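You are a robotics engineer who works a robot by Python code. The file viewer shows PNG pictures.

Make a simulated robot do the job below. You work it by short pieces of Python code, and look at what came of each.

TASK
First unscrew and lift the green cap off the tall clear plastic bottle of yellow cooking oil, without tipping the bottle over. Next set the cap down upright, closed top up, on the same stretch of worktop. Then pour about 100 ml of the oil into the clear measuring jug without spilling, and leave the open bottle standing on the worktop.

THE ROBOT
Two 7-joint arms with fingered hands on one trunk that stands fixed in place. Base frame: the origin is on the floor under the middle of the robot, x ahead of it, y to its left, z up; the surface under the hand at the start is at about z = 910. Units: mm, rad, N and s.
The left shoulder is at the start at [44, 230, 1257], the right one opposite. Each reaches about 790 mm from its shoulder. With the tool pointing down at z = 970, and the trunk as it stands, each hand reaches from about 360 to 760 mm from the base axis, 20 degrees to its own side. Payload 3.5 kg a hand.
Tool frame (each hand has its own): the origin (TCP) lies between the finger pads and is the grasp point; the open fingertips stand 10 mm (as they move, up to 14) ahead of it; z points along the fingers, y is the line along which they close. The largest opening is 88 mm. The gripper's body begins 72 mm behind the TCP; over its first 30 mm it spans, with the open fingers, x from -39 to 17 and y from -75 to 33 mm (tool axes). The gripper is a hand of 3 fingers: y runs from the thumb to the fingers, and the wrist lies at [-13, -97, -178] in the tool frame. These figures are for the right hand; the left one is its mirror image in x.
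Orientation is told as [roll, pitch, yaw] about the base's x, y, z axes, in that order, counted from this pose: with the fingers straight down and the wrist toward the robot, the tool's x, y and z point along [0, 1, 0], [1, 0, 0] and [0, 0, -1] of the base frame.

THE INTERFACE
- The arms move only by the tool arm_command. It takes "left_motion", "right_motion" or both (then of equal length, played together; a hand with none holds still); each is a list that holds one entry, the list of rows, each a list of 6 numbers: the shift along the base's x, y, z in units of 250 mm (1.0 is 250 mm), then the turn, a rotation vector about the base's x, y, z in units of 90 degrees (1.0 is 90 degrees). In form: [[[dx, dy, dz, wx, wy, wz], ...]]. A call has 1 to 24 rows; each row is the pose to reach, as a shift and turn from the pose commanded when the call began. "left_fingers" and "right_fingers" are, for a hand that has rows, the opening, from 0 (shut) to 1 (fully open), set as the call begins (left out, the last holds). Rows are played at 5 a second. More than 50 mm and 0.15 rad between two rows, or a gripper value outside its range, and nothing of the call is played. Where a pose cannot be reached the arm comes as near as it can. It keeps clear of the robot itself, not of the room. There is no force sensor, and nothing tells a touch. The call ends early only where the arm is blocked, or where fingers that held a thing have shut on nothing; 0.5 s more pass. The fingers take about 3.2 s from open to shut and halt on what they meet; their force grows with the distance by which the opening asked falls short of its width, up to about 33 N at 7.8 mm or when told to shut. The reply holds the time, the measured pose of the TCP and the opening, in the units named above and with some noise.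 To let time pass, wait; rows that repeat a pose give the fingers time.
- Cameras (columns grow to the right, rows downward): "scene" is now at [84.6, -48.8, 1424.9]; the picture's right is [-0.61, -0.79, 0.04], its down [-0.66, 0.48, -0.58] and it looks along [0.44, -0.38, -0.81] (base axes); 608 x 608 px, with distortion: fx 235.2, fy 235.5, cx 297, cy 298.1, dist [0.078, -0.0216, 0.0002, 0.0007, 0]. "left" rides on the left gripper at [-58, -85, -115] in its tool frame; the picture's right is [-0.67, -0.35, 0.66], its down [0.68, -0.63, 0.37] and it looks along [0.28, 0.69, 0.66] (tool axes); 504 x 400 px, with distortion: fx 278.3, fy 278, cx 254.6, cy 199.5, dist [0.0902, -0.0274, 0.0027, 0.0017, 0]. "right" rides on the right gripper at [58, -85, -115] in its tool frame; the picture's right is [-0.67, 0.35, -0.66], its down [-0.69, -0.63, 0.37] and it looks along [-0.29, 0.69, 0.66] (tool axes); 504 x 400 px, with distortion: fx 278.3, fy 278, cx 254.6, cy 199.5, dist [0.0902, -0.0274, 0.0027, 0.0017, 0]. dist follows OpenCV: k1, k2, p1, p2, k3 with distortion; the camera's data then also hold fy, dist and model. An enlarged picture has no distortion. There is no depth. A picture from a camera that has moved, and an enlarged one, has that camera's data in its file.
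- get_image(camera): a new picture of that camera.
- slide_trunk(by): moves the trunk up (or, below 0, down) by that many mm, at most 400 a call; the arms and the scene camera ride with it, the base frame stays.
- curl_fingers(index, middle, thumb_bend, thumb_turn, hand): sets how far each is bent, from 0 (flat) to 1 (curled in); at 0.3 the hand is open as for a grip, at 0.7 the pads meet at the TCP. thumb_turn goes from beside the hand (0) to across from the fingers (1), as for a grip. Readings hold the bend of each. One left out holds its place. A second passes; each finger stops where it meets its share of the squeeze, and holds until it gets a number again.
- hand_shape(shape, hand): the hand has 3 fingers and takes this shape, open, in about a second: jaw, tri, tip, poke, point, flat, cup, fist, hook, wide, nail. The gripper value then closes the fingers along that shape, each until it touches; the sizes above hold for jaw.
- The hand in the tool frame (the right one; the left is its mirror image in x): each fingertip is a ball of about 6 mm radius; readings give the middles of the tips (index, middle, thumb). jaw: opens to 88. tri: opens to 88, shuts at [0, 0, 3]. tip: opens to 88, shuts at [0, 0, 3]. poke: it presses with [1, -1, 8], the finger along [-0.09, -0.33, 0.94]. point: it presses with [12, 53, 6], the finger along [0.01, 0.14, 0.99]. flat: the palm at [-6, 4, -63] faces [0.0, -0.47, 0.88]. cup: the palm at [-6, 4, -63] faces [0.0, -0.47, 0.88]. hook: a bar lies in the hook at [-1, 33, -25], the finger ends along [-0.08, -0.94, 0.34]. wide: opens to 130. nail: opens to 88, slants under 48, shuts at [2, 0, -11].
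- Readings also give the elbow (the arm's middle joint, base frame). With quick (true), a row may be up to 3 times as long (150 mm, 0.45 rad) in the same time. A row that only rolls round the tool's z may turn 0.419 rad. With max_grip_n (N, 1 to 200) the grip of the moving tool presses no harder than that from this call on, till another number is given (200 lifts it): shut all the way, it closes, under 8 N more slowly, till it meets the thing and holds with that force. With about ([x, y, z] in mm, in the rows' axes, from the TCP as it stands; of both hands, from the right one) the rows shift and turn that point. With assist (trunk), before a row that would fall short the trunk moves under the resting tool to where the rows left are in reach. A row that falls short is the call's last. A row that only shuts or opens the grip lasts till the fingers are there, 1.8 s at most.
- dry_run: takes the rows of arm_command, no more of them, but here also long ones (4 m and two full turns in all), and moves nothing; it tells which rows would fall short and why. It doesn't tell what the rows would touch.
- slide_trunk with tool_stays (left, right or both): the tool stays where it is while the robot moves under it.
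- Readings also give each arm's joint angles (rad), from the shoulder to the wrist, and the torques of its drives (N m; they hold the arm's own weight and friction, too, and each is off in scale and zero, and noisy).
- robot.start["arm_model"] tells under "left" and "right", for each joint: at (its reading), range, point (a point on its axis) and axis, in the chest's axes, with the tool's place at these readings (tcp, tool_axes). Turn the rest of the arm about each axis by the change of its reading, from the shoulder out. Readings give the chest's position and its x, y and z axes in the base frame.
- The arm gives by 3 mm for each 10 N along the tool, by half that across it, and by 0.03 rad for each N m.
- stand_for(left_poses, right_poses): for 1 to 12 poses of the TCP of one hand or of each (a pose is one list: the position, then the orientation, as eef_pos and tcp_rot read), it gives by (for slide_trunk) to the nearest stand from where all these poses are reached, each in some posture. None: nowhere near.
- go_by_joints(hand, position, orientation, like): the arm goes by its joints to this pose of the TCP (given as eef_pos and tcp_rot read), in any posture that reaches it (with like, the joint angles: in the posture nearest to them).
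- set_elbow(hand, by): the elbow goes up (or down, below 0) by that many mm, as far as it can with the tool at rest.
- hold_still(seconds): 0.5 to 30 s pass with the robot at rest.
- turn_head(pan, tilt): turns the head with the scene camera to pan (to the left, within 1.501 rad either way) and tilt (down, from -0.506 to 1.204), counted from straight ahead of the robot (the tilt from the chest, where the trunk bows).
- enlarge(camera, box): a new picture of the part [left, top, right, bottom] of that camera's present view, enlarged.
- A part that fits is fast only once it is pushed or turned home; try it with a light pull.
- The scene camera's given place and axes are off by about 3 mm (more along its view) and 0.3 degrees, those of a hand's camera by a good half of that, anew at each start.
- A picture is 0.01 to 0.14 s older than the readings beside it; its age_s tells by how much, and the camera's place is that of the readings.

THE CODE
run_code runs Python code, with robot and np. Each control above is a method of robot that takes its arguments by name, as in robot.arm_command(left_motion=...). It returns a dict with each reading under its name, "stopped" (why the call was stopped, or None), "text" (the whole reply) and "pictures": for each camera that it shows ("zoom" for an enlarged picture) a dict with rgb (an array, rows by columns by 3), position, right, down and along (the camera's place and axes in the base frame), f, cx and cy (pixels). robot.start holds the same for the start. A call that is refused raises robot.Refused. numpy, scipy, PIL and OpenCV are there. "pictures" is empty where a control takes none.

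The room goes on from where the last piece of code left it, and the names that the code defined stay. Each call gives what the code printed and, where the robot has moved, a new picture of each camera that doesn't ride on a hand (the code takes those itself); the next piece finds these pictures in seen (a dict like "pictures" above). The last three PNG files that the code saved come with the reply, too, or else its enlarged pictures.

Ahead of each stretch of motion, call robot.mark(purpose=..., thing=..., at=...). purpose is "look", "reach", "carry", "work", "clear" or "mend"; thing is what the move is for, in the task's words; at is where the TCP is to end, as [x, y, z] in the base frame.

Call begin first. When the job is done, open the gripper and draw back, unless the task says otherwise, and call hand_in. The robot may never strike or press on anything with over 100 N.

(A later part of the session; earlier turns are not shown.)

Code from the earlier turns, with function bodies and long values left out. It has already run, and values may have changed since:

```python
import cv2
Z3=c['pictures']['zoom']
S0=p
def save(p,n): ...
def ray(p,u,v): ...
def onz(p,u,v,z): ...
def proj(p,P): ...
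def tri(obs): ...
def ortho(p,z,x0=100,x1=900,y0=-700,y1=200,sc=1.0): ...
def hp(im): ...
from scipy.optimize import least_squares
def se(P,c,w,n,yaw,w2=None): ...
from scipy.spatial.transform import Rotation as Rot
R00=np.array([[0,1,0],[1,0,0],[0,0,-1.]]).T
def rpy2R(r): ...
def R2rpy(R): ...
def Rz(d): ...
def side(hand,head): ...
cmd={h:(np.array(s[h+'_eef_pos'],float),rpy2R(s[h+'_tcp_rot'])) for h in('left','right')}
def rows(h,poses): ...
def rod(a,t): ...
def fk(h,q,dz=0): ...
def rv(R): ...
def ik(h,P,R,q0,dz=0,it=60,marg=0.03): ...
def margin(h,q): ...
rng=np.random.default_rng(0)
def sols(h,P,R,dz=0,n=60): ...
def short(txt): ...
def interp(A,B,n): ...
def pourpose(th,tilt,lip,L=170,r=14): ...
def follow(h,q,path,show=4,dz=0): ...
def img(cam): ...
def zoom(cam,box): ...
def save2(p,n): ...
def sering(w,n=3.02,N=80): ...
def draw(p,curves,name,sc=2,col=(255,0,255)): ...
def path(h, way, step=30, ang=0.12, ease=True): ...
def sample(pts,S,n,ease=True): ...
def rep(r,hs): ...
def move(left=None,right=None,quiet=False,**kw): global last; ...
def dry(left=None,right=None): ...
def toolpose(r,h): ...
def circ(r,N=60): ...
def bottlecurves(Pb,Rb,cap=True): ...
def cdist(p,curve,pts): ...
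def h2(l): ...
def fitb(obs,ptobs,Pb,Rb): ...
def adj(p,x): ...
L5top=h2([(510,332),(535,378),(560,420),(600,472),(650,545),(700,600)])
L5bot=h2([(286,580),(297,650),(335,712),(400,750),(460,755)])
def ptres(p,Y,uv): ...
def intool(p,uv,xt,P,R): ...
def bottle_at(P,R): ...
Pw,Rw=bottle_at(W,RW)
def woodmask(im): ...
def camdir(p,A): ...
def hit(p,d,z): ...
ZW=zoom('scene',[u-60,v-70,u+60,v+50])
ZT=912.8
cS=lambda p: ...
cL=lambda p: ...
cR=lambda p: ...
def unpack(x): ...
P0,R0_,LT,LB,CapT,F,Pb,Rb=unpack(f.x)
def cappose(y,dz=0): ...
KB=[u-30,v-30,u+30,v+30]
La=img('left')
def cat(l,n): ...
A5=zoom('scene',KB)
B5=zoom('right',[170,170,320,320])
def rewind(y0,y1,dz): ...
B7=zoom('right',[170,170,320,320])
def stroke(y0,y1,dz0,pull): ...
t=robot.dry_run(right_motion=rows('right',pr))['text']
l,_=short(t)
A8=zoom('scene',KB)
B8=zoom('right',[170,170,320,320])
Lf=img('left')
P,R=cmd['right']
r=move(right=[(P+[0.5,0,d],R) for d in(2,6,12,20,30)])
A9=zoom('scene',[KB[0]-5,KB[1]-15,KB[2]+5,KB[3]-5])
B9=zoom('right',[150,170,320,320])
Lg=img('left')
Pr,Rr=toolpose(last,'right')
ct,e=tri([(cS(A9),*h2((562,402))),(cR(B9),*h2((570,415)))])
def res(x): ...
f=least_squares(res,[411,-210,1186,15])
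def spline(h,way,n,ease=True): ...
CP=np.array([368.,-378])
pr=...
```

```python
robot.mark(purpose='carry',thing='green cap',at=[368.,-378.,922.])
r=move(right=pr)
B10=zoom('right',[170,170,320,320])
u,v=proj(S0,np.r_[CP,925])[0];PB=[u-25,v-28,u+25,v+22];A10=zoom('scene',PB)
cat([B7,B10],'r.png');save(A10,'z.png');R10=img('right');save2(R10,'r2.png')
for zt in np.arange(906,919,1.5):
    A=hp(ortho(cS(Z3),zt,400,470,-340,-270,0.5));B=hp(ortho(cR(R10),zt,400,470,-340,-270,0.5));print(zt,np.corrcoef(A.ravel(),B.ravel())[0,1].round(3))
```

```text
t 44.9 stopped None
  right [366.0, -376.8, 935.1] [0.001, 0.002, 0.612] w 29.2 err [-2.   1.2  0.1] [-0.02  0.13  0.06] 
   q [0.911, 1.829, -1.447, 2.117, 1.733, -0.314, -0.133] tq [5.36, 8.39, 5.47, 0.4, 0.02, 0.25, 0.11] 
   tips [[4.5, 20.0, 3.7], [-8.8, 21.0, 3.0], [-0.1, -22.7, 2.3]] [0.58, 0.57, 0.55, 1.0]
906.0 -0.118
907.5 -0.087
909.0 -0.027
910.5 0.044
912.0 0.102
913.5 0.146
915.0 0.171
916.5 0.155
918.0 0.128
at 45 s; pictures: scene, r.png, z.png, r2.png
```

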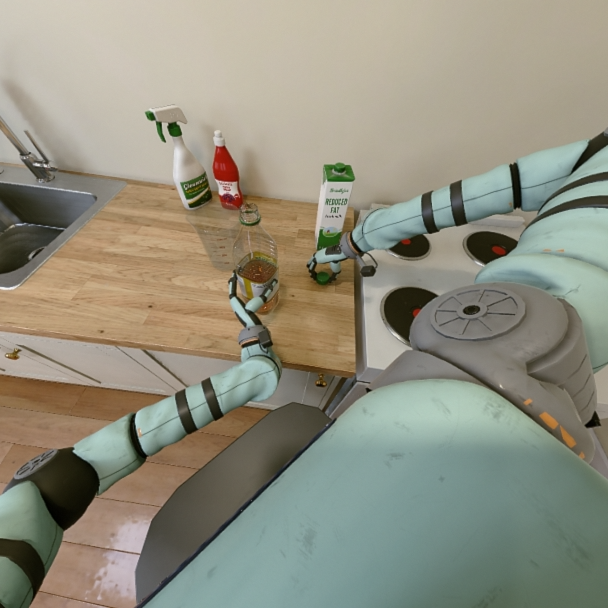

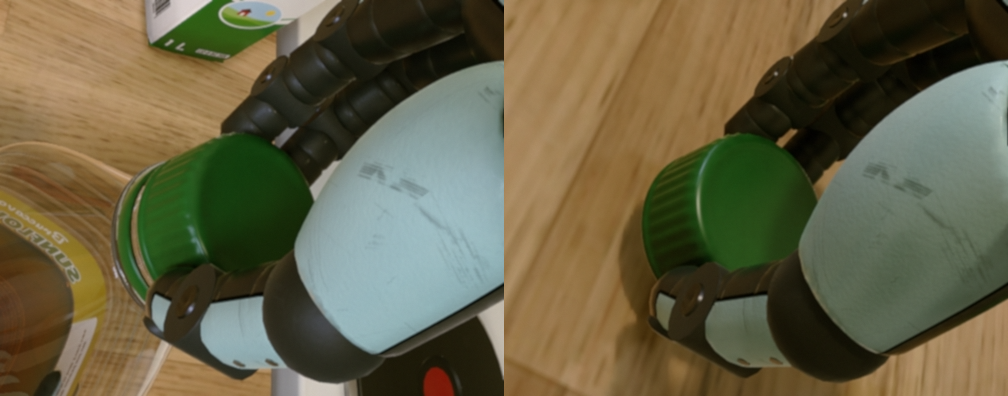

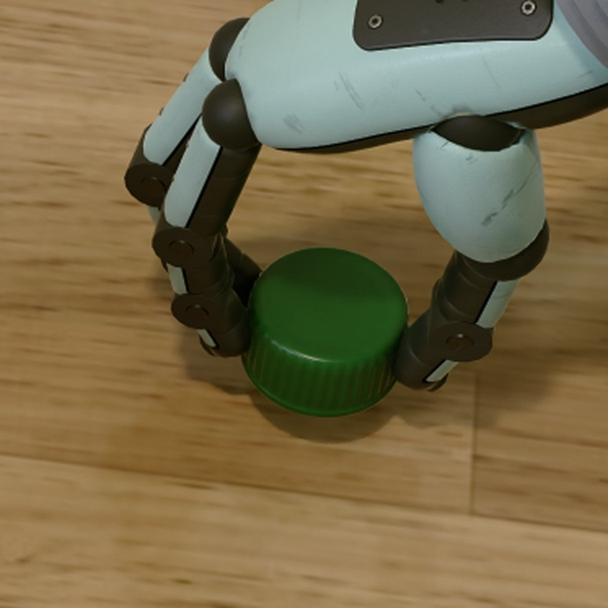

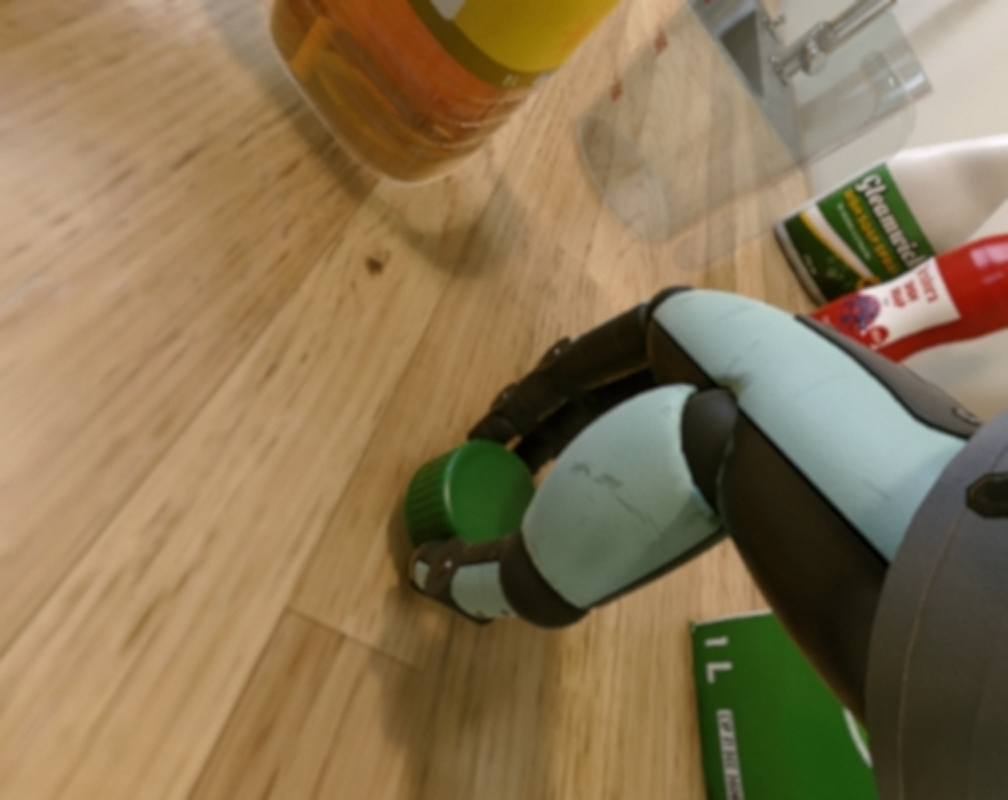

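```python
k1=tri([(cR(R10),*h2((288,607))),(cS(A10),471,513)]);k2=tri([(cR(R10),*h2((375,265))),(cS(ZW),*h2((963,1038)))]);print(k1,k2)
zt=(k1[0][2]+k2[0][2]+2*ZT)/4;print(zt)
assert abs(zt-ZT)<2
P,R=cmd['right'];R2=R@rod(np.array([0,1.,0]),np.radians(3))
zf=zt+9.0
r=move(right=[(np.r_[CP,z],Rq) for z,Rq in((zf+8,R),(zf+4,R2),(zf+1.5,R2),(zf,R2))])
A11=zoom('scene',PB);B11=zoom('right',[170,170,320,320]);cat([A10,A11],'z.png');cat([B10,B11],'r.png')
```

```text
(array([ 318.942, -384.235,  914.208]), [0.0, 0.0]) (array([ 379.159, -287.735,  912.963]), [0.5, 0.5])
913.1926733982898
t 46.2 stopped None
  right [366.2, -377.6, 923.8] [0.051, -0.001, 0.61] w 28.5 err [-1.8  0.4  1.6] [-0.03 -0.09 -0.05] 
   q [0.881, 1.794, -1.447, 2.063, 1.939, -0.304, -0.332] tq [5.11, 8.79, 4.96, 0.72, 0.04, 0.35, 0.07] 
   tips [[4.5, 20.0, 3.7], [-8.8, 21.0, 3.0], [0.5, -22.6, 2.6]] [0.58, 0.57, 0.56, 1.0]
at 46 s; pictures: scene, z.png, r.png
```

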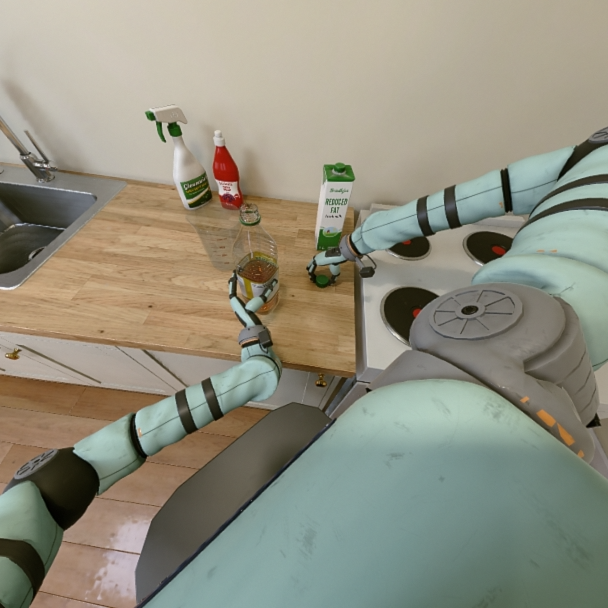

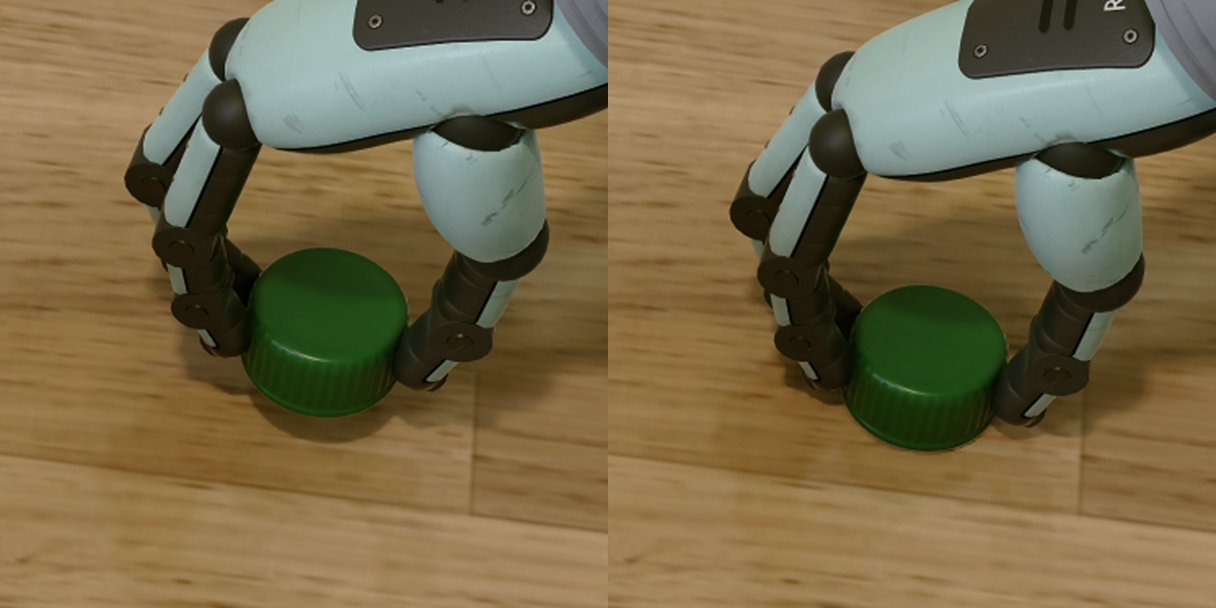

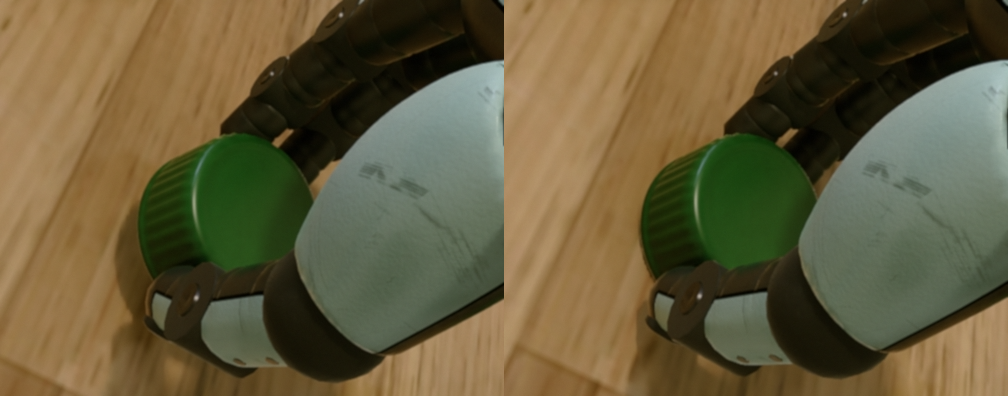

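```python
REST=np.array([340.,-425,1020])
robot.mark(purpose='clear',thing='green cap',at=list(map(float,REST)))
P,R=cmd['right']
pr=[cmd['right']]+spline('right',[(P+[0,0,35],R),(REST,Rz(45)@R00)],7)
t=robot.dry_run(right_motion=rows('right',pr))['text'];print(t)
assert not short(t)[0]
r=move(right=pr,right_fingers=0.65)
A12=zoom('scene',PB);R11=img('right');save(A12,'z.png');save2(R11,'r.png')
u,v=proj(S0,Pw+[0,0,150])[0];ZW2=zoom('scene',[u-65,v-72,u+65,v+58]);save2(ZW2,'zw.png');L8=img('left')
```

```text
max step [23.727  0.052]
every row is in reach
right fingertips at the last pose, as now bent (base frame): [[348.0, -407.0, 1018.0], [360.0, -415.0, 1019.0], [322.0, -440.0, 1019.0]]
t 49.3 stopped None
  right [337.8, -424.1, 1020.8] [-0.003, -0.005, 0.789] w 58.8 err [-2.2  0.9  0.8] [ 0.08 -0.32  0.21] 
   q [1.117, 2.079, -1.518, 2.072, 2.597, -0.677, -0.895] tq [3.02, 5.97, 6.05, -0.89, 0.16, 0.16, 0.16] 
   tips [[5.2, 34.7, 4.7], [-9.7, 33.6, 2.9], [0.9, -35.4, 2.6]] [0.44, 0.44, 0.44, 0.99]
at 49 s; pictures: scene, z.png, r.png, zw.png
```

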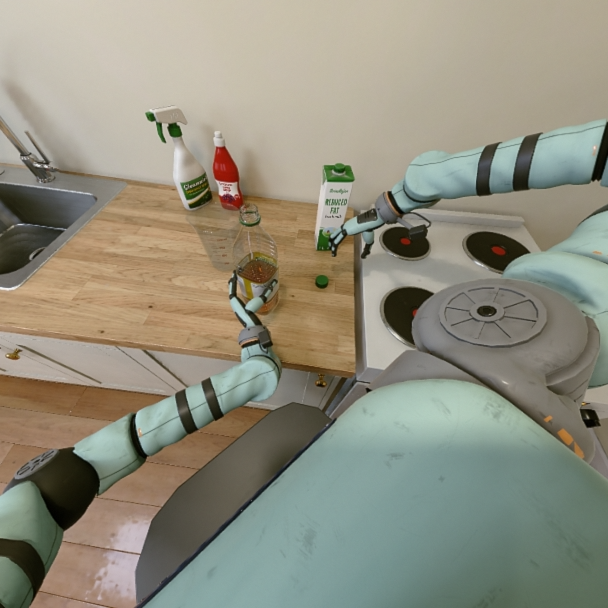

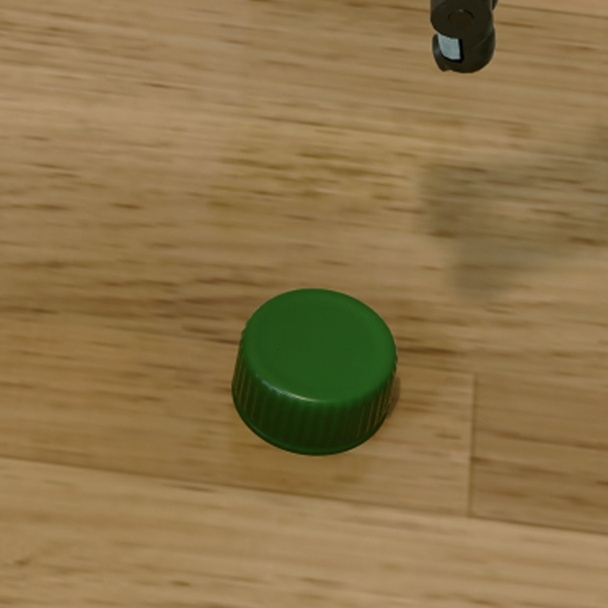

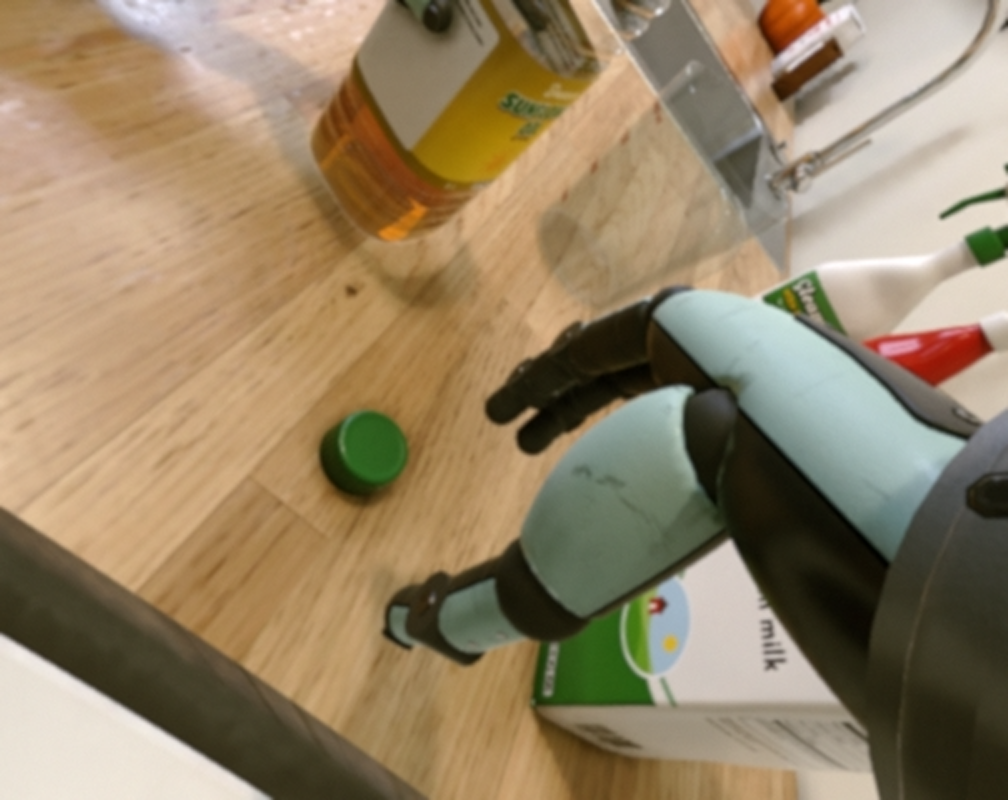

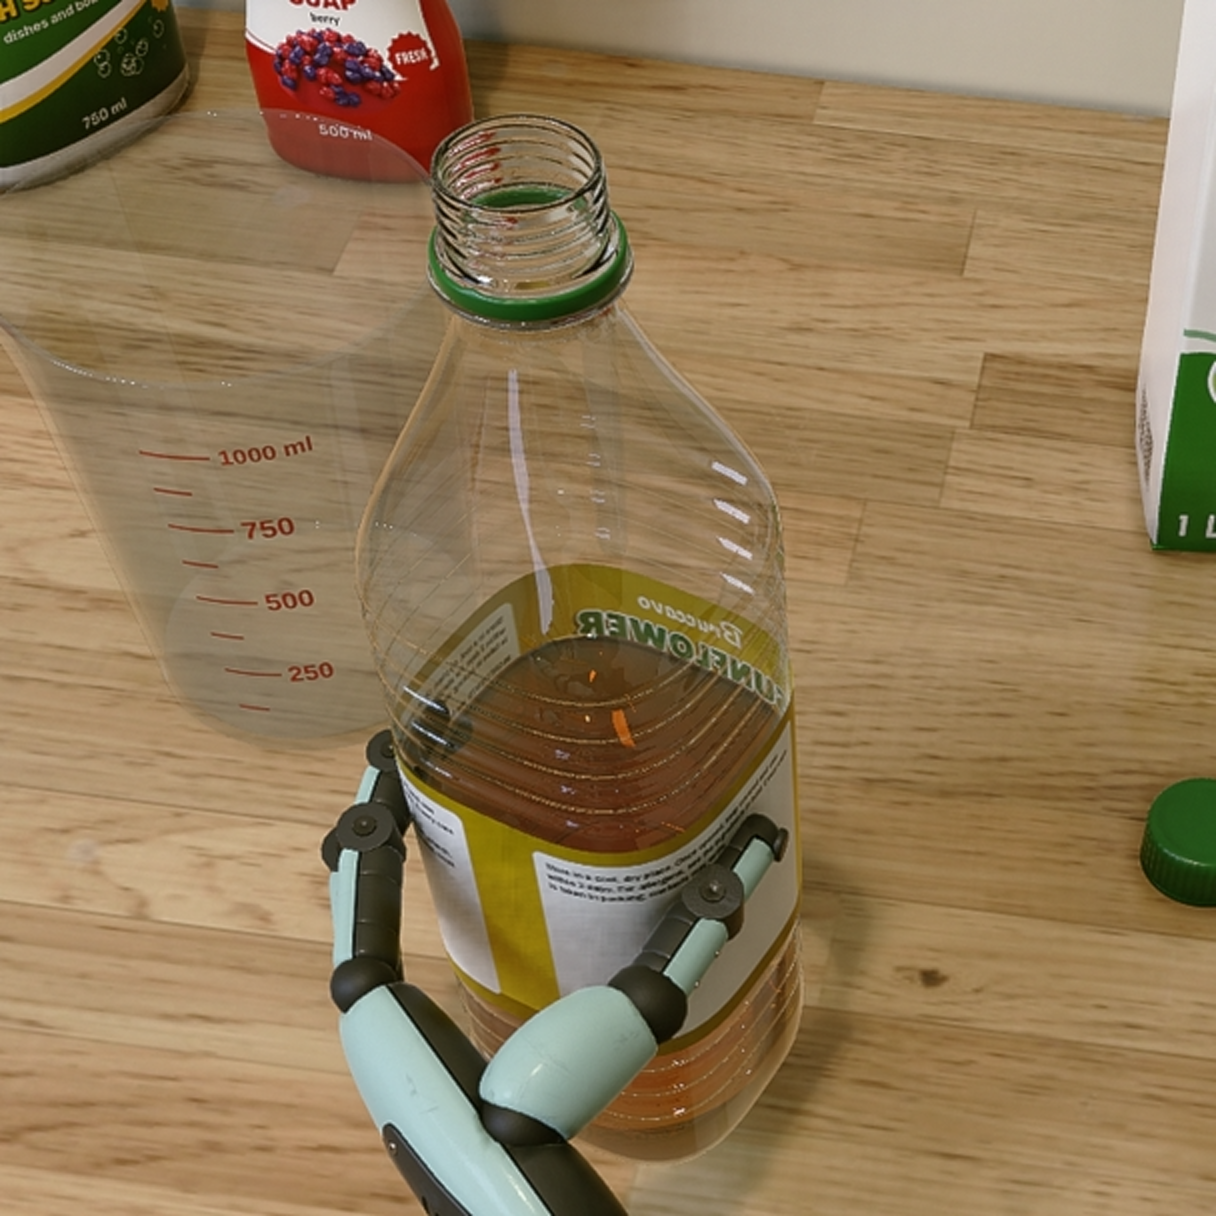

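```python
Pt,Rt=toolpose(last,'left')
W2top=h2([(398,742),(430,782),(500,822),(560,846),(610,853),(670,840),(730,790),(785,718),(440,655),(510,590),(580,563),(650,577),(730,612)]);W2bot=h2([(460,978),(515,1013),(680,1045),(740,1005),(795,930)])
def res(x):
    P1=x[:3];R1_=Rot.from_rotvec(x[3:6]).as_matrix();o=[]
    for p,c,pts in [(cS(ZW2),LT,W2top),(cS(ZW2),LB,W2bot),(cL(L8),LT,L5top+[0,-2]),(cL(L8),LB,L5bot)]: o+=list(cdist(p,c@R1_.T+P1,pts))
    o+=list(cdist(cS(A9),(circ(14.5,120)+[0,0,x[6]])@R1_.T+P1,h2([(469,845),(500,780),(570,744),(640,736),(720,752),(775,792),(785,835),(740,888),(620,917),(520,898)])))
    return o+[(x[2]-ZT)*2,R1_[0,2]*300,R1_[1,2]*300]
f=least_squares(res,np.r_[Pb,rv(Rb),273],x_scale=[1,1,1,.01,.01,.01,1]);Pb=f.x[:3];Rb=Rot.from_rotvec(f.x[3:6]).as_matrix();HN=f.x[6]
print(Pb,Rb[:,2],HN,np.std(f.fun),np.degrees(np.arctan2(Rb[1,0],Rb[0,0])))
BinT=(Rt.T@(Pb-Pt),Rt.T@Rb);print('tcp in bottle',Rb.T@(Pt-Pb),BinT[1])
oil2=h2([(480,685),(540,648),(590,636),(650,647),(720,678)])
fo=least_squares(lambda x:cdist(cS(ZW2),(sering(39.5,N=150)+[0,0,x[0]])@Rb.T+Pb,oil2),[110]);print('oil h',fo.x);H0=fo.x[0]
prof=np.array([(0,33,3),(3,37,3),(10,40,3),(185,40,3),(195,39,2.9),(205,35.5,2.7),(215,30.5,2.5),(225,25,2.3),(235,19.5,2.1),(243,15.5,2),(248,14.8,2),(HN,14.8,2)])
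def ring(z,N=60,inset=0): return sering(np.interp(z,prof[:,0],prof[:,1])-inset,np.interp(z,prof[:,0],prof[:,2]),N)+[0,0,z]
cv=[ring(z)@Rb.T+Pb for z in prof[:,0]]
draw(cS(ZW2),cv,'z.png');draw(cL(L8),cv,'l.png')
```

```text
[ 410.636 -210.912  912.214] [-0.    -0.001  1.   ] 271.71249288952333 0.629416903689146 23.108901517733408
tcp in bottle [ -7.805  10.033 110.58 ] [[ 0.021 -0.229 -0.973]
 [ 0.997  0.082  0.002]
 [ 0.079 -0.97   0.23 ]]
oil h [111.219]
at 49 s; pictures: z.png, l.png
```

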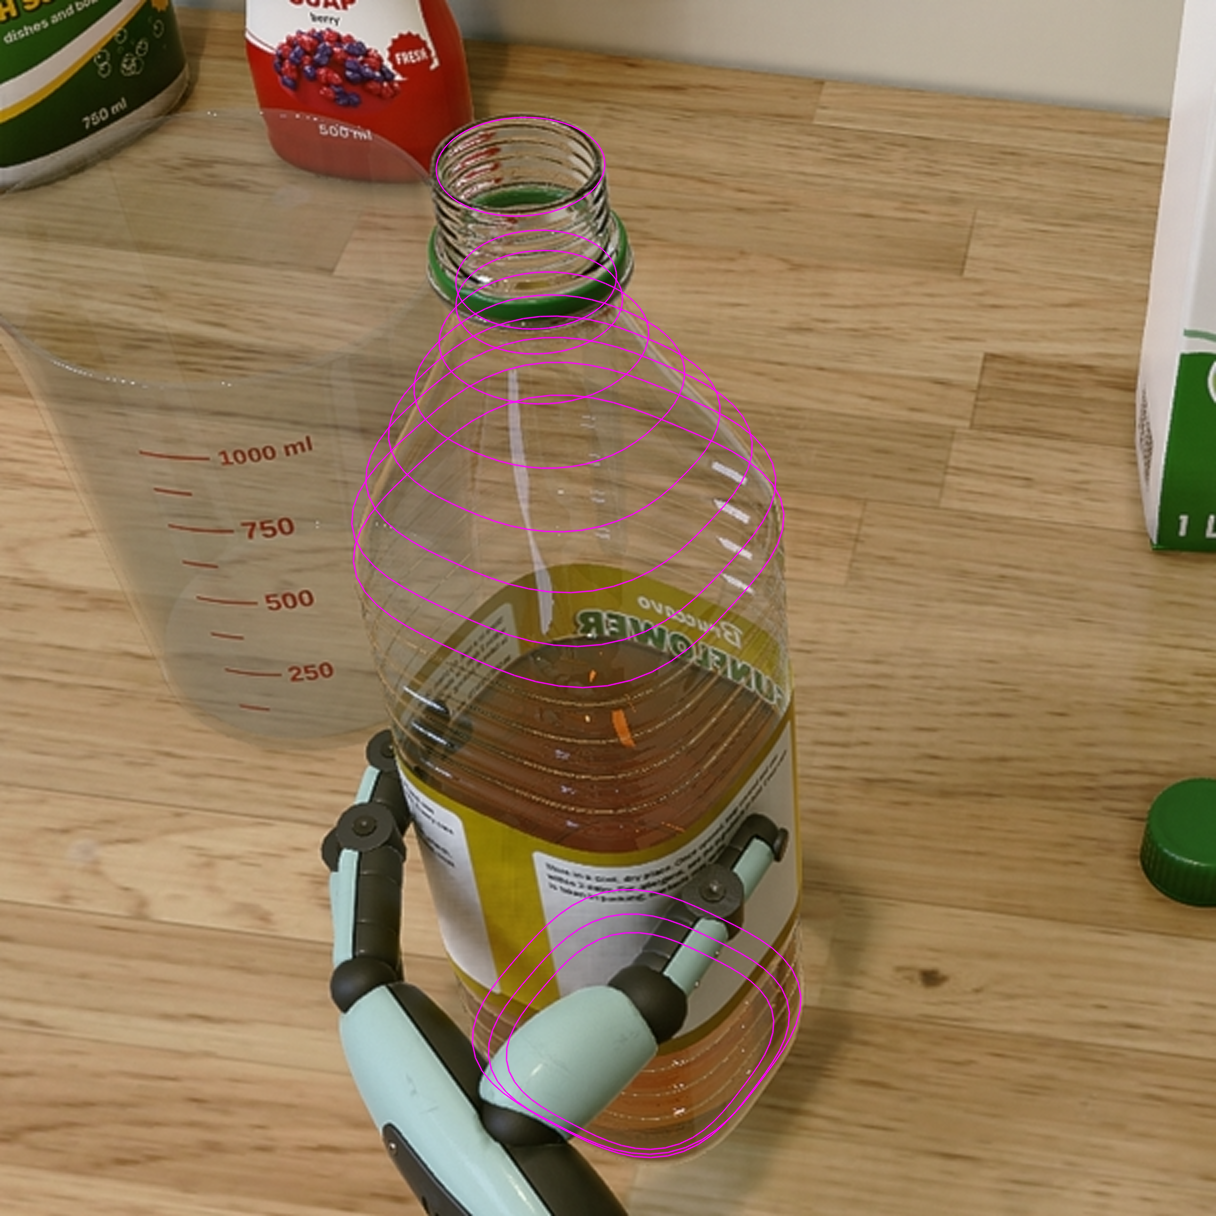

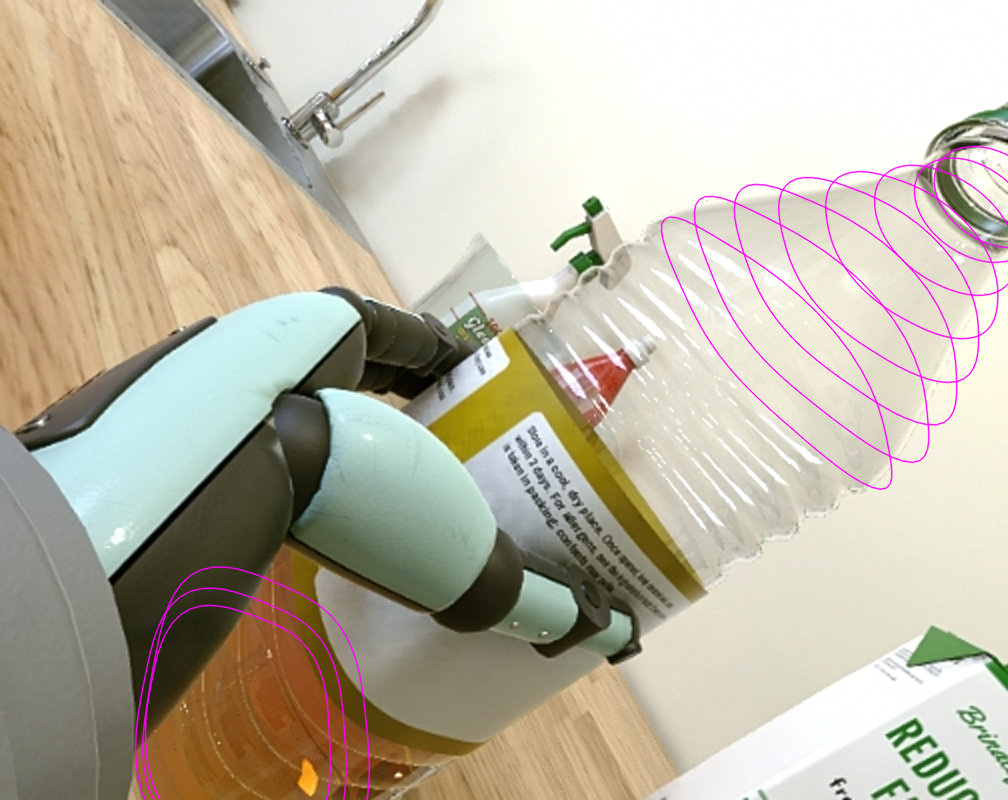

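```python
prof=np.array([(0,35,3),(3,38.5,3),(8,40,3),(178,40,3),(190,38,2.9),(205,33,2.7),(215,28.5,2.5),(225,23.5,2.3),(235,18.5,2.1),(243,15.3,2),(248,14.8,2),(HN,14.8,2)])
g=np.mgrid[-41:41:1.,-41:41:1.,3:HN:1.].reshape(3,-1).T+rng.uniform(0,1,(82*82*len(np.arange(3,HN,1.)),3))
w_=np.interp(g[:,2],prof[:,0],prof[:,1])-0.8;n_=np.interp(g[:,2],prof[:,0],prof[:,2])
vox=g[(abs(g[:,0])/w_)**n_+(abs(g[:,1])/w_)**n_<1]
V0=(vox[:,2]<H0).sum()/1000;print('cap',len(vox)/1000,'oil',V0)
LIP=np.array([-14,0,HN])
def hold(t,head=0):
    up=np.array([np.sin(np.radians(t)),0,np.cos(np.radians(t))]);return ((vox-LIP)@up<head).sum()/1000
print([(t,round(hold(t))) for t in range(74,92,2)])
def Ry(d): return Rot.from_euler('y',d,degrees=True).as_matrix()
def tool_from_bottle(P,R):
    Rt_=R@BinT[1].T;return (P-Rt_@BinT[0],Rt_)
def lippose(psi,t,lip):
    R=Rz(psi)@Ry(-t);return tool_from_bottle(np.array(lip,float)-R@LIP,R)
def midpose(psi,t,c):
    R=Rz(psi)@Ry(-t);return tool_from_bottle(np.array(c,float)-R@[0,0,110.6],R)
JC=np.array([599.,-214])
jp=[circ(np.interp(z,[913,1056],[49.5,59.5]),90)+np.r_[JC,z] for z in np.linspace(913,1056,25)]
jp+=[np.array([[631,-152,1058],[620,-153,1057],[610,-153.5,1057],[640,-163,1057]]),np.linspace([567,-264,1047],[548,-292,1045],8),np.linspace([548,-292,1045],[548,-292,945],15)]
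from scipy.spatial import cKDTree
JT=cKDTree(np.concatenate(jp));bp=np.concatenate([ring(z) for z in np.arange(0,HN,3)]+[circ(19)+[0,0,250]])
def clear(pose):
    P,R=bottle_at(*pose);B=bp@R.T+P
    hpnts=np.array([[0,58,0],[0,55,-35],[0,-48,0],[-58,-85,-115],[13,-97,-178]])@pose[1].T+pose[0]
    return dict(jug=round(JT.query(B)[0].min()),low=round(B[:,2].min()-ZT),hand=round(JT.query(hpnts)[0].min()),cam_wr=(hpnts[3:,2]-ZT).round().tolist(),tilt=round(np.degrees(np.arccos(R[2,2])),1),lip=(R@LIP+P).round().tolist())
PSI=85;LP=np.array([600.,-200,1086])
way=[midpose(23.1,0,[410.6,-210.9,1040]),midpose(45,6,[465,-140,1058]),midpose(70,28,[555,-65,1068]),midpose(82,52,[603,-50,1074]),lippose(PSI,68,LP+[0,0,30])]
P,R=cmd['left']
pl1=[(P+[0,0,4],R),(P+[0,0,10],R)]
c0=cmd['left'];cmd['left']=pl1[-1];pl1+=spline('left',way,22);cmd['left']=c0
for p_ in pl1[::2]+[pl1[-1]]: print(clear(p_))
for t,dz in((72,18),(76,8),(80,0),(84,0),(88,0)): print(clear(lippose(PSI,t,LP+[0,0,dz])))
dry(left=pl1);dry(left=pl1[1::2]+[lippose(PSI,t,LP+[0,0,dz]) for t,dz in((72,18),(76,8),(80,0),(84,0),(88,0),(95,0))])
q=follow('left',np.array(last['left_joint angles']),pl1+[lippose(PSI,t,LP) for t in(76,80,84,88)])
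```

```text
cap 1163.845 oil 586.513
[(74, 998), (76, 952), (78, 890), (80, 806), (82, 712), (84, 617), (86, 521), (88, 425), (90, 331)]
max step [17.377  0.096]
{'jug': 85, 'low': 2, 'hand': 94, 'cam_wr': [143.0, 59.0], 'tilt': np.float64(0.1), 'lip': [399.0, -217.0, 1187.0]}
{'jug': 84, 'low': 20, 'hand': 93, 'cam_wr': [160.0, 77.0], 'tilt': np.float64(0.3), 'lip': [398.0, -215.0, 1205.0]}
{'jug': 66, 'low': 28, 'hand': 92, 'cam_wr': [166.0, 82.0], 'tilt': np.float64(2.4), 'lip': [415.0, -192.0, 1213.0]}
{'jug': 54, 'low': 31, 'hand': 98, 'cam_wr': [165.0, 81.0], 'tilt': np.float64(4.6), 'lip': [434.0, -170.0, 1216.0]}
{'jug': 50, 'low': 33, 'hand': 109, 'cam_wr': [162.0, 77.0], 'tilt': np.float64(8.1), 'lip': [454.0, -154.0, 1217.0]}
{'jug': 46, 'low': 34, 'hand': 89, 'cam_wr': [156.0, 71.0], 'tilt': np.float64(13.3), 'lip': [476.0, -144.0, 1216.0]}
{'jug': 47, 'low': 36, 'hand': 75, 'cam_wr': [146.0, 62.0], 'tilt': np.float64(19.7), 'lip': [498.0, -142.0, 1212.0]}
{'jug': 48, 'low': 41, 'hand': 66, 'cam_wr': [134.0, 53.0], 'tilt': np.float64(27.2), 'lip': [522.0, -147.0, 1205.0]}
{'jug': 48, 'low': 47, 'hand': 63, 'cam_wr': [122.0, 45.0], 'tilt': np.float64(35.3), 'lip': [548.0, -159.0, 1194.0]}
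{'jug': 44, 'low': 57, 'hand': 67, 'cam_wr': [109.0, 38.0], 'tilt': np.float64(44.7), 'lip': [572.0, -174.0, 1178.0]}
{'jug': 34, 'low': 68, 'hand': 77, 'cam_wr': [93.0, 33.0], 'tilt': np.float64(55.2), 'lip': [588.0, -188.0, 1154.0]}
{'jug': 20, 'low': 78, 'hand': 89, 'cam_wr': [75.0, 27.0], 'tilt': np.float64(66.1), 'lip': [598.0, -199.0, 1122.0]}
{'jug': 17, 'low': 80, 'hand': 91, 'cam_wr': [72.0, 26.0], 'tilt': np.float64(68.0), 'lip': [600.0, -200.0, 1116.0]}
{'jug': 13, 'low': 85, 'hand': 98, 'cam_wr': [66.0, 26.0], 'tilt': np.float64(72.0), 'lip': [600.0, -200.0, 1104.0]}
{'jug': 10, 'low': 92, 'hand': 104, 'cam_wr': [63.0, 28.0], 'tilt': np.float64(76.0), 'lip': [600.0, -200.0, 1094.0]}
{'jug': 8, 'low': 102, 'hand': 109, 'cam_wr': [63.0, 33.0], 'tilt': np.float64(80.0), 'lip': [600.0, -200.0, 1086.0]}
{'jug': 12, 'low': 120, 'hand': 112, 'cam_wr': [71.0, 47.0], 'tilt': np.float64(84.0), 'lip': [600.0, -200.0, 1086.0]}
{'jug': 15, 'low': 138, 'hand': 115, 'cam_wr': [80.0, 62.0], 'tilt': np.float64(88.0), 'lip': [600.0, -200.0, 1086.0]}
every row is in reach
left fingertips at the last pose, as now bent (base frame): [[601.0, -33.0, 1108.0], [608.0, -22.0, 1103.0], [609.0, -63.0, 1028.0]]
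every row is in reach
left fingertips at the last pose, as now bent (base frame): [[599.0, -48.0, 1154.0], [607.0, -36.0, 1155.0], [611.0, -38.0, 1070.0]]
   3 [ 0.877  0.031 -1.427  1.58   1.66   1.609 -0.311] elb [ 252.  189. 1015.] wr [238. -98. 994.] 0.43 0.0
   7 [ 0.814  0.015 -1.312  1.508  1.465  1.788 -0.513] elb [ 240.  188. 1004.] wr [265. -98. 992.] 0.42 0.0
   11 [ 0.824  0.009 -1.214  1.345  1.306  1.865 -0.646] elb [ 244.  186. 1008.] wr [318. -90. 980.] 0.41 0.0
   15 [ 0.9   -0.018 -1.16   1.079  1.187  1.886 -0.738] elb [ 257.  173. 1025.] wr [379. -79. 962.] 0.38 0.0
   19 [ 0.983 -0.035 -1.163  0.84   1.121  1.836 -0.851] elb [ 271.  162. 1043.] wr [426. -60. 949.] 0.37 0.001
   23 [ 0.993  0.047 -1.213  0.846  1.094  1.708 -0.98 ] elb [ 279.  185. 1046.] wr [443. -26. 939.] 0.45 0.0
   27 [ 1.002  0.284 -1.24   1.167  1.181  1.426 -1.191] elb [ 295.  253. 1059.] wr [447.  25. 974.] 0.69 0.0
at 49 s; pictures: scene
```

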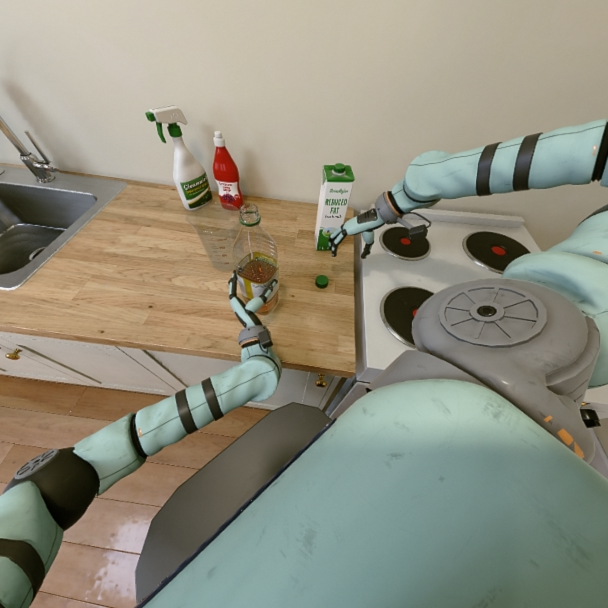

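```python
ROLL=9
BinT0=BinT;BinT=(BinT0[0],BinT0[1]@Rz(ROLL));bp=bp@Rz(-ROLL).T;vox=vox@Rz(-ROLL).T
print([(t,round(hold(t))) for t in range(80,90,1)])
PSI=86;LP=np.array([599.,-200,1087])
Pq,Rq=bottle_at(*lippose(PSI,84,LP));GC=Pq+Rq@[0,0,110.6];print(GC)
way=[midpose(23.1+ROLL,0,[410.6,-210.9,1042]),midpose(52,5,[465,-140,1068]),midpose(73,26,[555,-65,1083]),midpose(84,50,[603,-42,1087]),midpose(PSI,68,GC+[0,0,3])]
P,R=cmd['left']
pl1=[(P+[0,0,4],R),(P+[0,0,10],R)]
c0=cmd['left'];cmd['left']=pl1[-1];pl1+=spline('left',way,22);cmd['left']=c0
for p_ in pl1[::2]+[pl1[-1]]: print(clear(p_))
tail=[midpose(PSI,t,GC) for t in(72,76,80)]+[lippose(PSI,t,LP) for t in(84,88,92)]
for p_ in tail: print(clear(p_))
dry(left=pl1);dry(left=pl1[1::2]+tail)
q=follow('left',np.array(last['left_joint angles']),pl1+tail,show=3)
```

```text
[(80, 807), (81, 761), (82, 713), (83, 665), (84, 617), (85, 569), (86, 520), (87, 472), (88, 424), (89, 377)]
[ 610.279  -38.701 1084.082]
max step [18.813  0.096]
{'jug': 85, 'low': 2, 'hand': 94, 'cam_wr': [143.0, 59.0], 'tilt': np.float64(0.1), 'lip': [400.0, -218.0, 1187.0]}
{'jug': 85, 'low': 22, 'hand': 93, 'cam_wr': [162.0, 78.0], 'tilt': np.float64(0.1), 'lip': [399.0, -218.0, 1206.0]}
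{'jug': 66, 'low': 35, 'hand': 91, 'cam_wr': [174.0, 90.0], 'tilt': np.float64(1.9), 'lip': [417.0, -194.0, 1220.0]}
{'jug': 54, 'low': 40, 'hand': 98, 'cam_wr': [177.0, 93.0], 'tilt': np.float64(3.8), 'lip': [438.0, -171.0, 1225.0]}
{'jug': 49, 'low': 44, 'hand': 109, 'cam_wr': [178.0, 94.0], 'tilt': np.float64(7.2), 'lip': [461.0, -153.0, 1230.0]}
{'jug': 47, 'low': 48, 'hand': 90, 'cam_wr': [175.0, 92.0], 'tilt': np.float64(12.6), 'lip': [485.0, -144.0, 1231.0]}
{'jug': 49, 'low': 51, 'hand': 76, 'cam_wr': [169.0, 88.0], 'tilt': np.float64(19.4), 'lip': [509.0, -142.0, 1228.0]}
{'jug': 55, 'low': 56, 'hand': 69, 'cam_wr': [160.0, 82.0], 'tilt': np.float64(27.0), 'lip': [534.0, -145.0, 1221.0]}
{'jug': 59, 'low': 61, 'hand': 68, 'cam_wr': [150.0, 76.0], 'tilt': np.float64(34.9), 'lip': [561.0, -154.0, 1210.0]}
{'jug': 57, 'low': 69, 'hand': 75, 'cam_wr': [137.0, 72.0], 'tilt': np.float64(44.6), 'lip': [582.0, -167.0, 1192.0]}
{'jug': 48, 'low': 80, 'hand': 86, 'cam_wr': [125.0, 70.0], 'tilt': np.float64(55.2), 'lip': [593.0, -180.0, 1168.0]}
{'jug': 37, 'low': 94, 'hand': 96, 'cam_wr': [112.0, 70.0], 'tilt': np.float64(66.1), 'lip': [598.0, -192.0, 1140.0]}
{'jug': 35, 'low': 97, 'hand': 98, 'cam_wr': [110.0, 71.0], 'tilt': np.float64(68.0), 'lip': [599.0, -193.0, 1134.0]}
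{'jug': 28, 'low': 100, 'hand': 102, 'cam_wr': [103.0, 69.0], 'tilt': np.float64(72.0), 'lip': [599.0, -196.0, 1121.0]}
{'jug': 23, 'low': 107, 'hand': 105, 'cam_wr': [99.0, 71.0], 'tilt': np.float64(76.0), 'lip': [599.0, -198.0, 1109.0]}
{'jug': 18, 'low': 113, 'hand': 109, 'cam_wr': [96.0, 73.0], 'tilt': np.float64(80.0), 'lip': [599.0, -199.0, 1098.0]}
{'jug': 12, 'low': 120, 'hand': 113, 'cam_wr': [93.0, 76.0], 'tilt': np.float64(84.0), 'lip': [599.0, -200.0, 1087.0]}
{'jug': 16, 'low': 138, 'hand': 116, 'cam_wr': [102.0, 91.0], 'tilt': np.float64(88.0), 'lip': [599.0, -200.0, 1087.0]}
{'jug': 20, 'low': 150, 'hand': 118, 'cam_wr': [111.0, 106.0], 'tilt': np.float64(92.0), 'lip': [599.0, -200.0, 1087.0]}
every row is in reach
left fingertips at the last pose, as now bent (base frame): [[604.0, -26.0, 1128.0], [611.0, -15.0, 1122.0], [599.0, -55.0, 1047.0]]
every row is in reach
left fingertips at the last pose, as now bent (base frame): [[602.0, -45.0, 1149.0], [609.0, -33.0, 1148.0], [600.0, -39.0, 1063.0]]
   2 [ 0.899  0.028 -1.456  1.576  1.709  1.549 -0.238] elb [ 255.  186. 1019.] wr [235. -99. 991.] 0.43 0.0
   5 [ 0.852  0.043 -1.361  1.601  1.603  1.695 -0.438] elb [ 249.  194. 1011.] wr [ 249.  -94. 1005.] 0.44 0.0
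   8 [ 0.83   0.05  -1.272  1.552  1.494  1.787 -0.575] elb [ 247.  197. 1008.] wr [ 278.  -88. 1007.] 0.45 0.0
   11 [ 0.851  0.073 -1.207  1.463  1.423  1.808 -0.683] elb [ 254.  203. 1015.] wr [ 319.  -77. 1003.] 0.47 0.0
   14 [ 0.895  0.09  -1.171  1.331  1.369  1.797 -0.772] elb [ 265.  205. 1025.] wr [362. -64. 995.] 0.49 0.0
   17 [ 0.946  0.083 -1.153  1.18   1.323  1.773 -0.881] elb [ 275.  199. 1037.] wr [399. -55. 987.] 0.48 0.001
   20 [ 0.971  0.149 -1.18   1.17   1.329  1.666 -1.015] elb [ 284.  216. 1045.] wr [418. -30. 983.] 0.55 0.0
   23 [ 0.981  0.216 -1.208  1.214  1.345  1.565 -1.138] elb [ 289.  235. 1050.] wr [424. -10. 984.] 0.62 0.0
   26 [ 0.991  0.292 -1.241  1.282  1.382  1.45  -1.246] elb [ 293.  256. 1057.] wr [425.  11. 986.] 0.69 0.0
   29 [ 1.031  0.392 -1.24   1.42   1.501  1.3   -1.418] elb [ 302.  282. 1075.] wr [ 427.   30. 1019.] 0.79 0.0
at 49 s; pictures: scene
```

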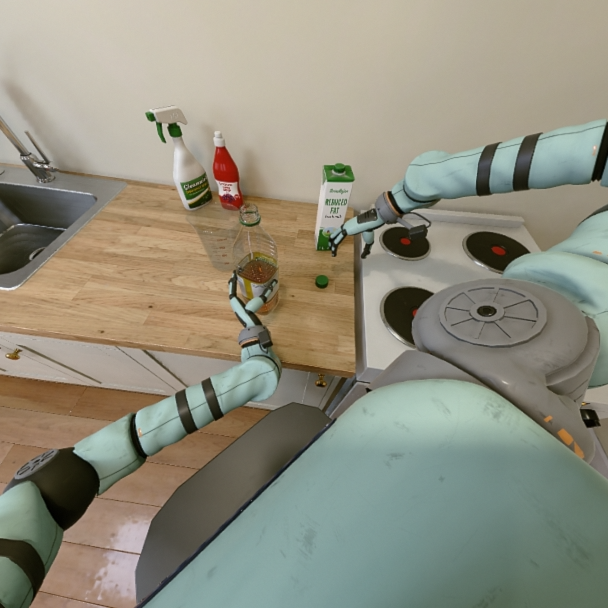

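```python
robot.mark(purpose='carry',thing='bottle of cooking oil',at=list(map(float,pl1[-1][0])))
def shift(a,b,box):
    x0,y0,x1,y1=box;ga=cv2.cvtColor(np.asarray(a['rgb']),cv2.COLOR_RGB2GRAY);gb=cv2.cvtColor(np.asarray(b['rgb']),cv2.COLOR_RGB2GRAY)
    cc=cv2.matchTemplate(gb[y0-25:y1+25,x0-25:x1+25],ga[y0:y1,x0:x1],cv2.TM_CCOEFF_NORMED);_,m,_,l=cv2.minMaxLoc(cc);return np.array(l)-25,round(m,2)
r=move(left=pl1[:3],max_grip_n=200)
L9=img('left');sh=shift(L8,L9,(240,195,290,245));print(sh)
if np.abs(sh[0]).max()<=4:
    r=move(left=pl1[3:])
    L10=img('left');print(shift(L8,L10,(240,195,290,245)))
    cat([L8,L10],'l.png');JB=[130,165,280,315];ZJ=zoom('scene',JB);save2(ZJ,'z.png');R12=img('right');save2(R12,'r.png')
else: cat([L8,L9],'l.png')
```

```text
t 50.3 stopped None
  left [400.6, -204.7, 1045.1] [-1.799, 0.001, 0.485] w 85.2 err [ 0.6 -0.9 -0.1] [ 0.06  0.39 -0.21] 
   q [0.913, 0.042, -1.463, 1.602, 1.723, 1.567, -0.25] tq [11.4, -3.94, 6.32, 4.48, -1.71, -0.3, 0.12] 
   tips [[-3.3, 48.7, 0.9], [11.1, 47.7, 4.0], [1.5, -37.3, 3.9]] [0.33, 0.31, 0.33, 0.99]
(array([0, 0]), 0.96)
t 54.9 stopped None
  left [599.1, -41.1, 1081.5] [-1.612, -1.181, 1.293] w 85.3 err [ 0.1 -0.9  0.1] [-0.02  0.14 -0.15] 
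   q [1.0, 0.241, -1.237, 1.25, 1.368, 1.595, -1.161] tq [15.44, 0.62, 6.0, 3.34, -1.45, 0.11, -0.03] 
   tips [[-4.7, 48.4, 0.4], [10.9, 47.8, 4.2], [0.0, -37.0, 4.6]] [0.33, 0.32, 0.33, 0.98]
(array([0, 0]), 0.7)
at 55 s; pictures: scene, l.png, z.png, r.png
```

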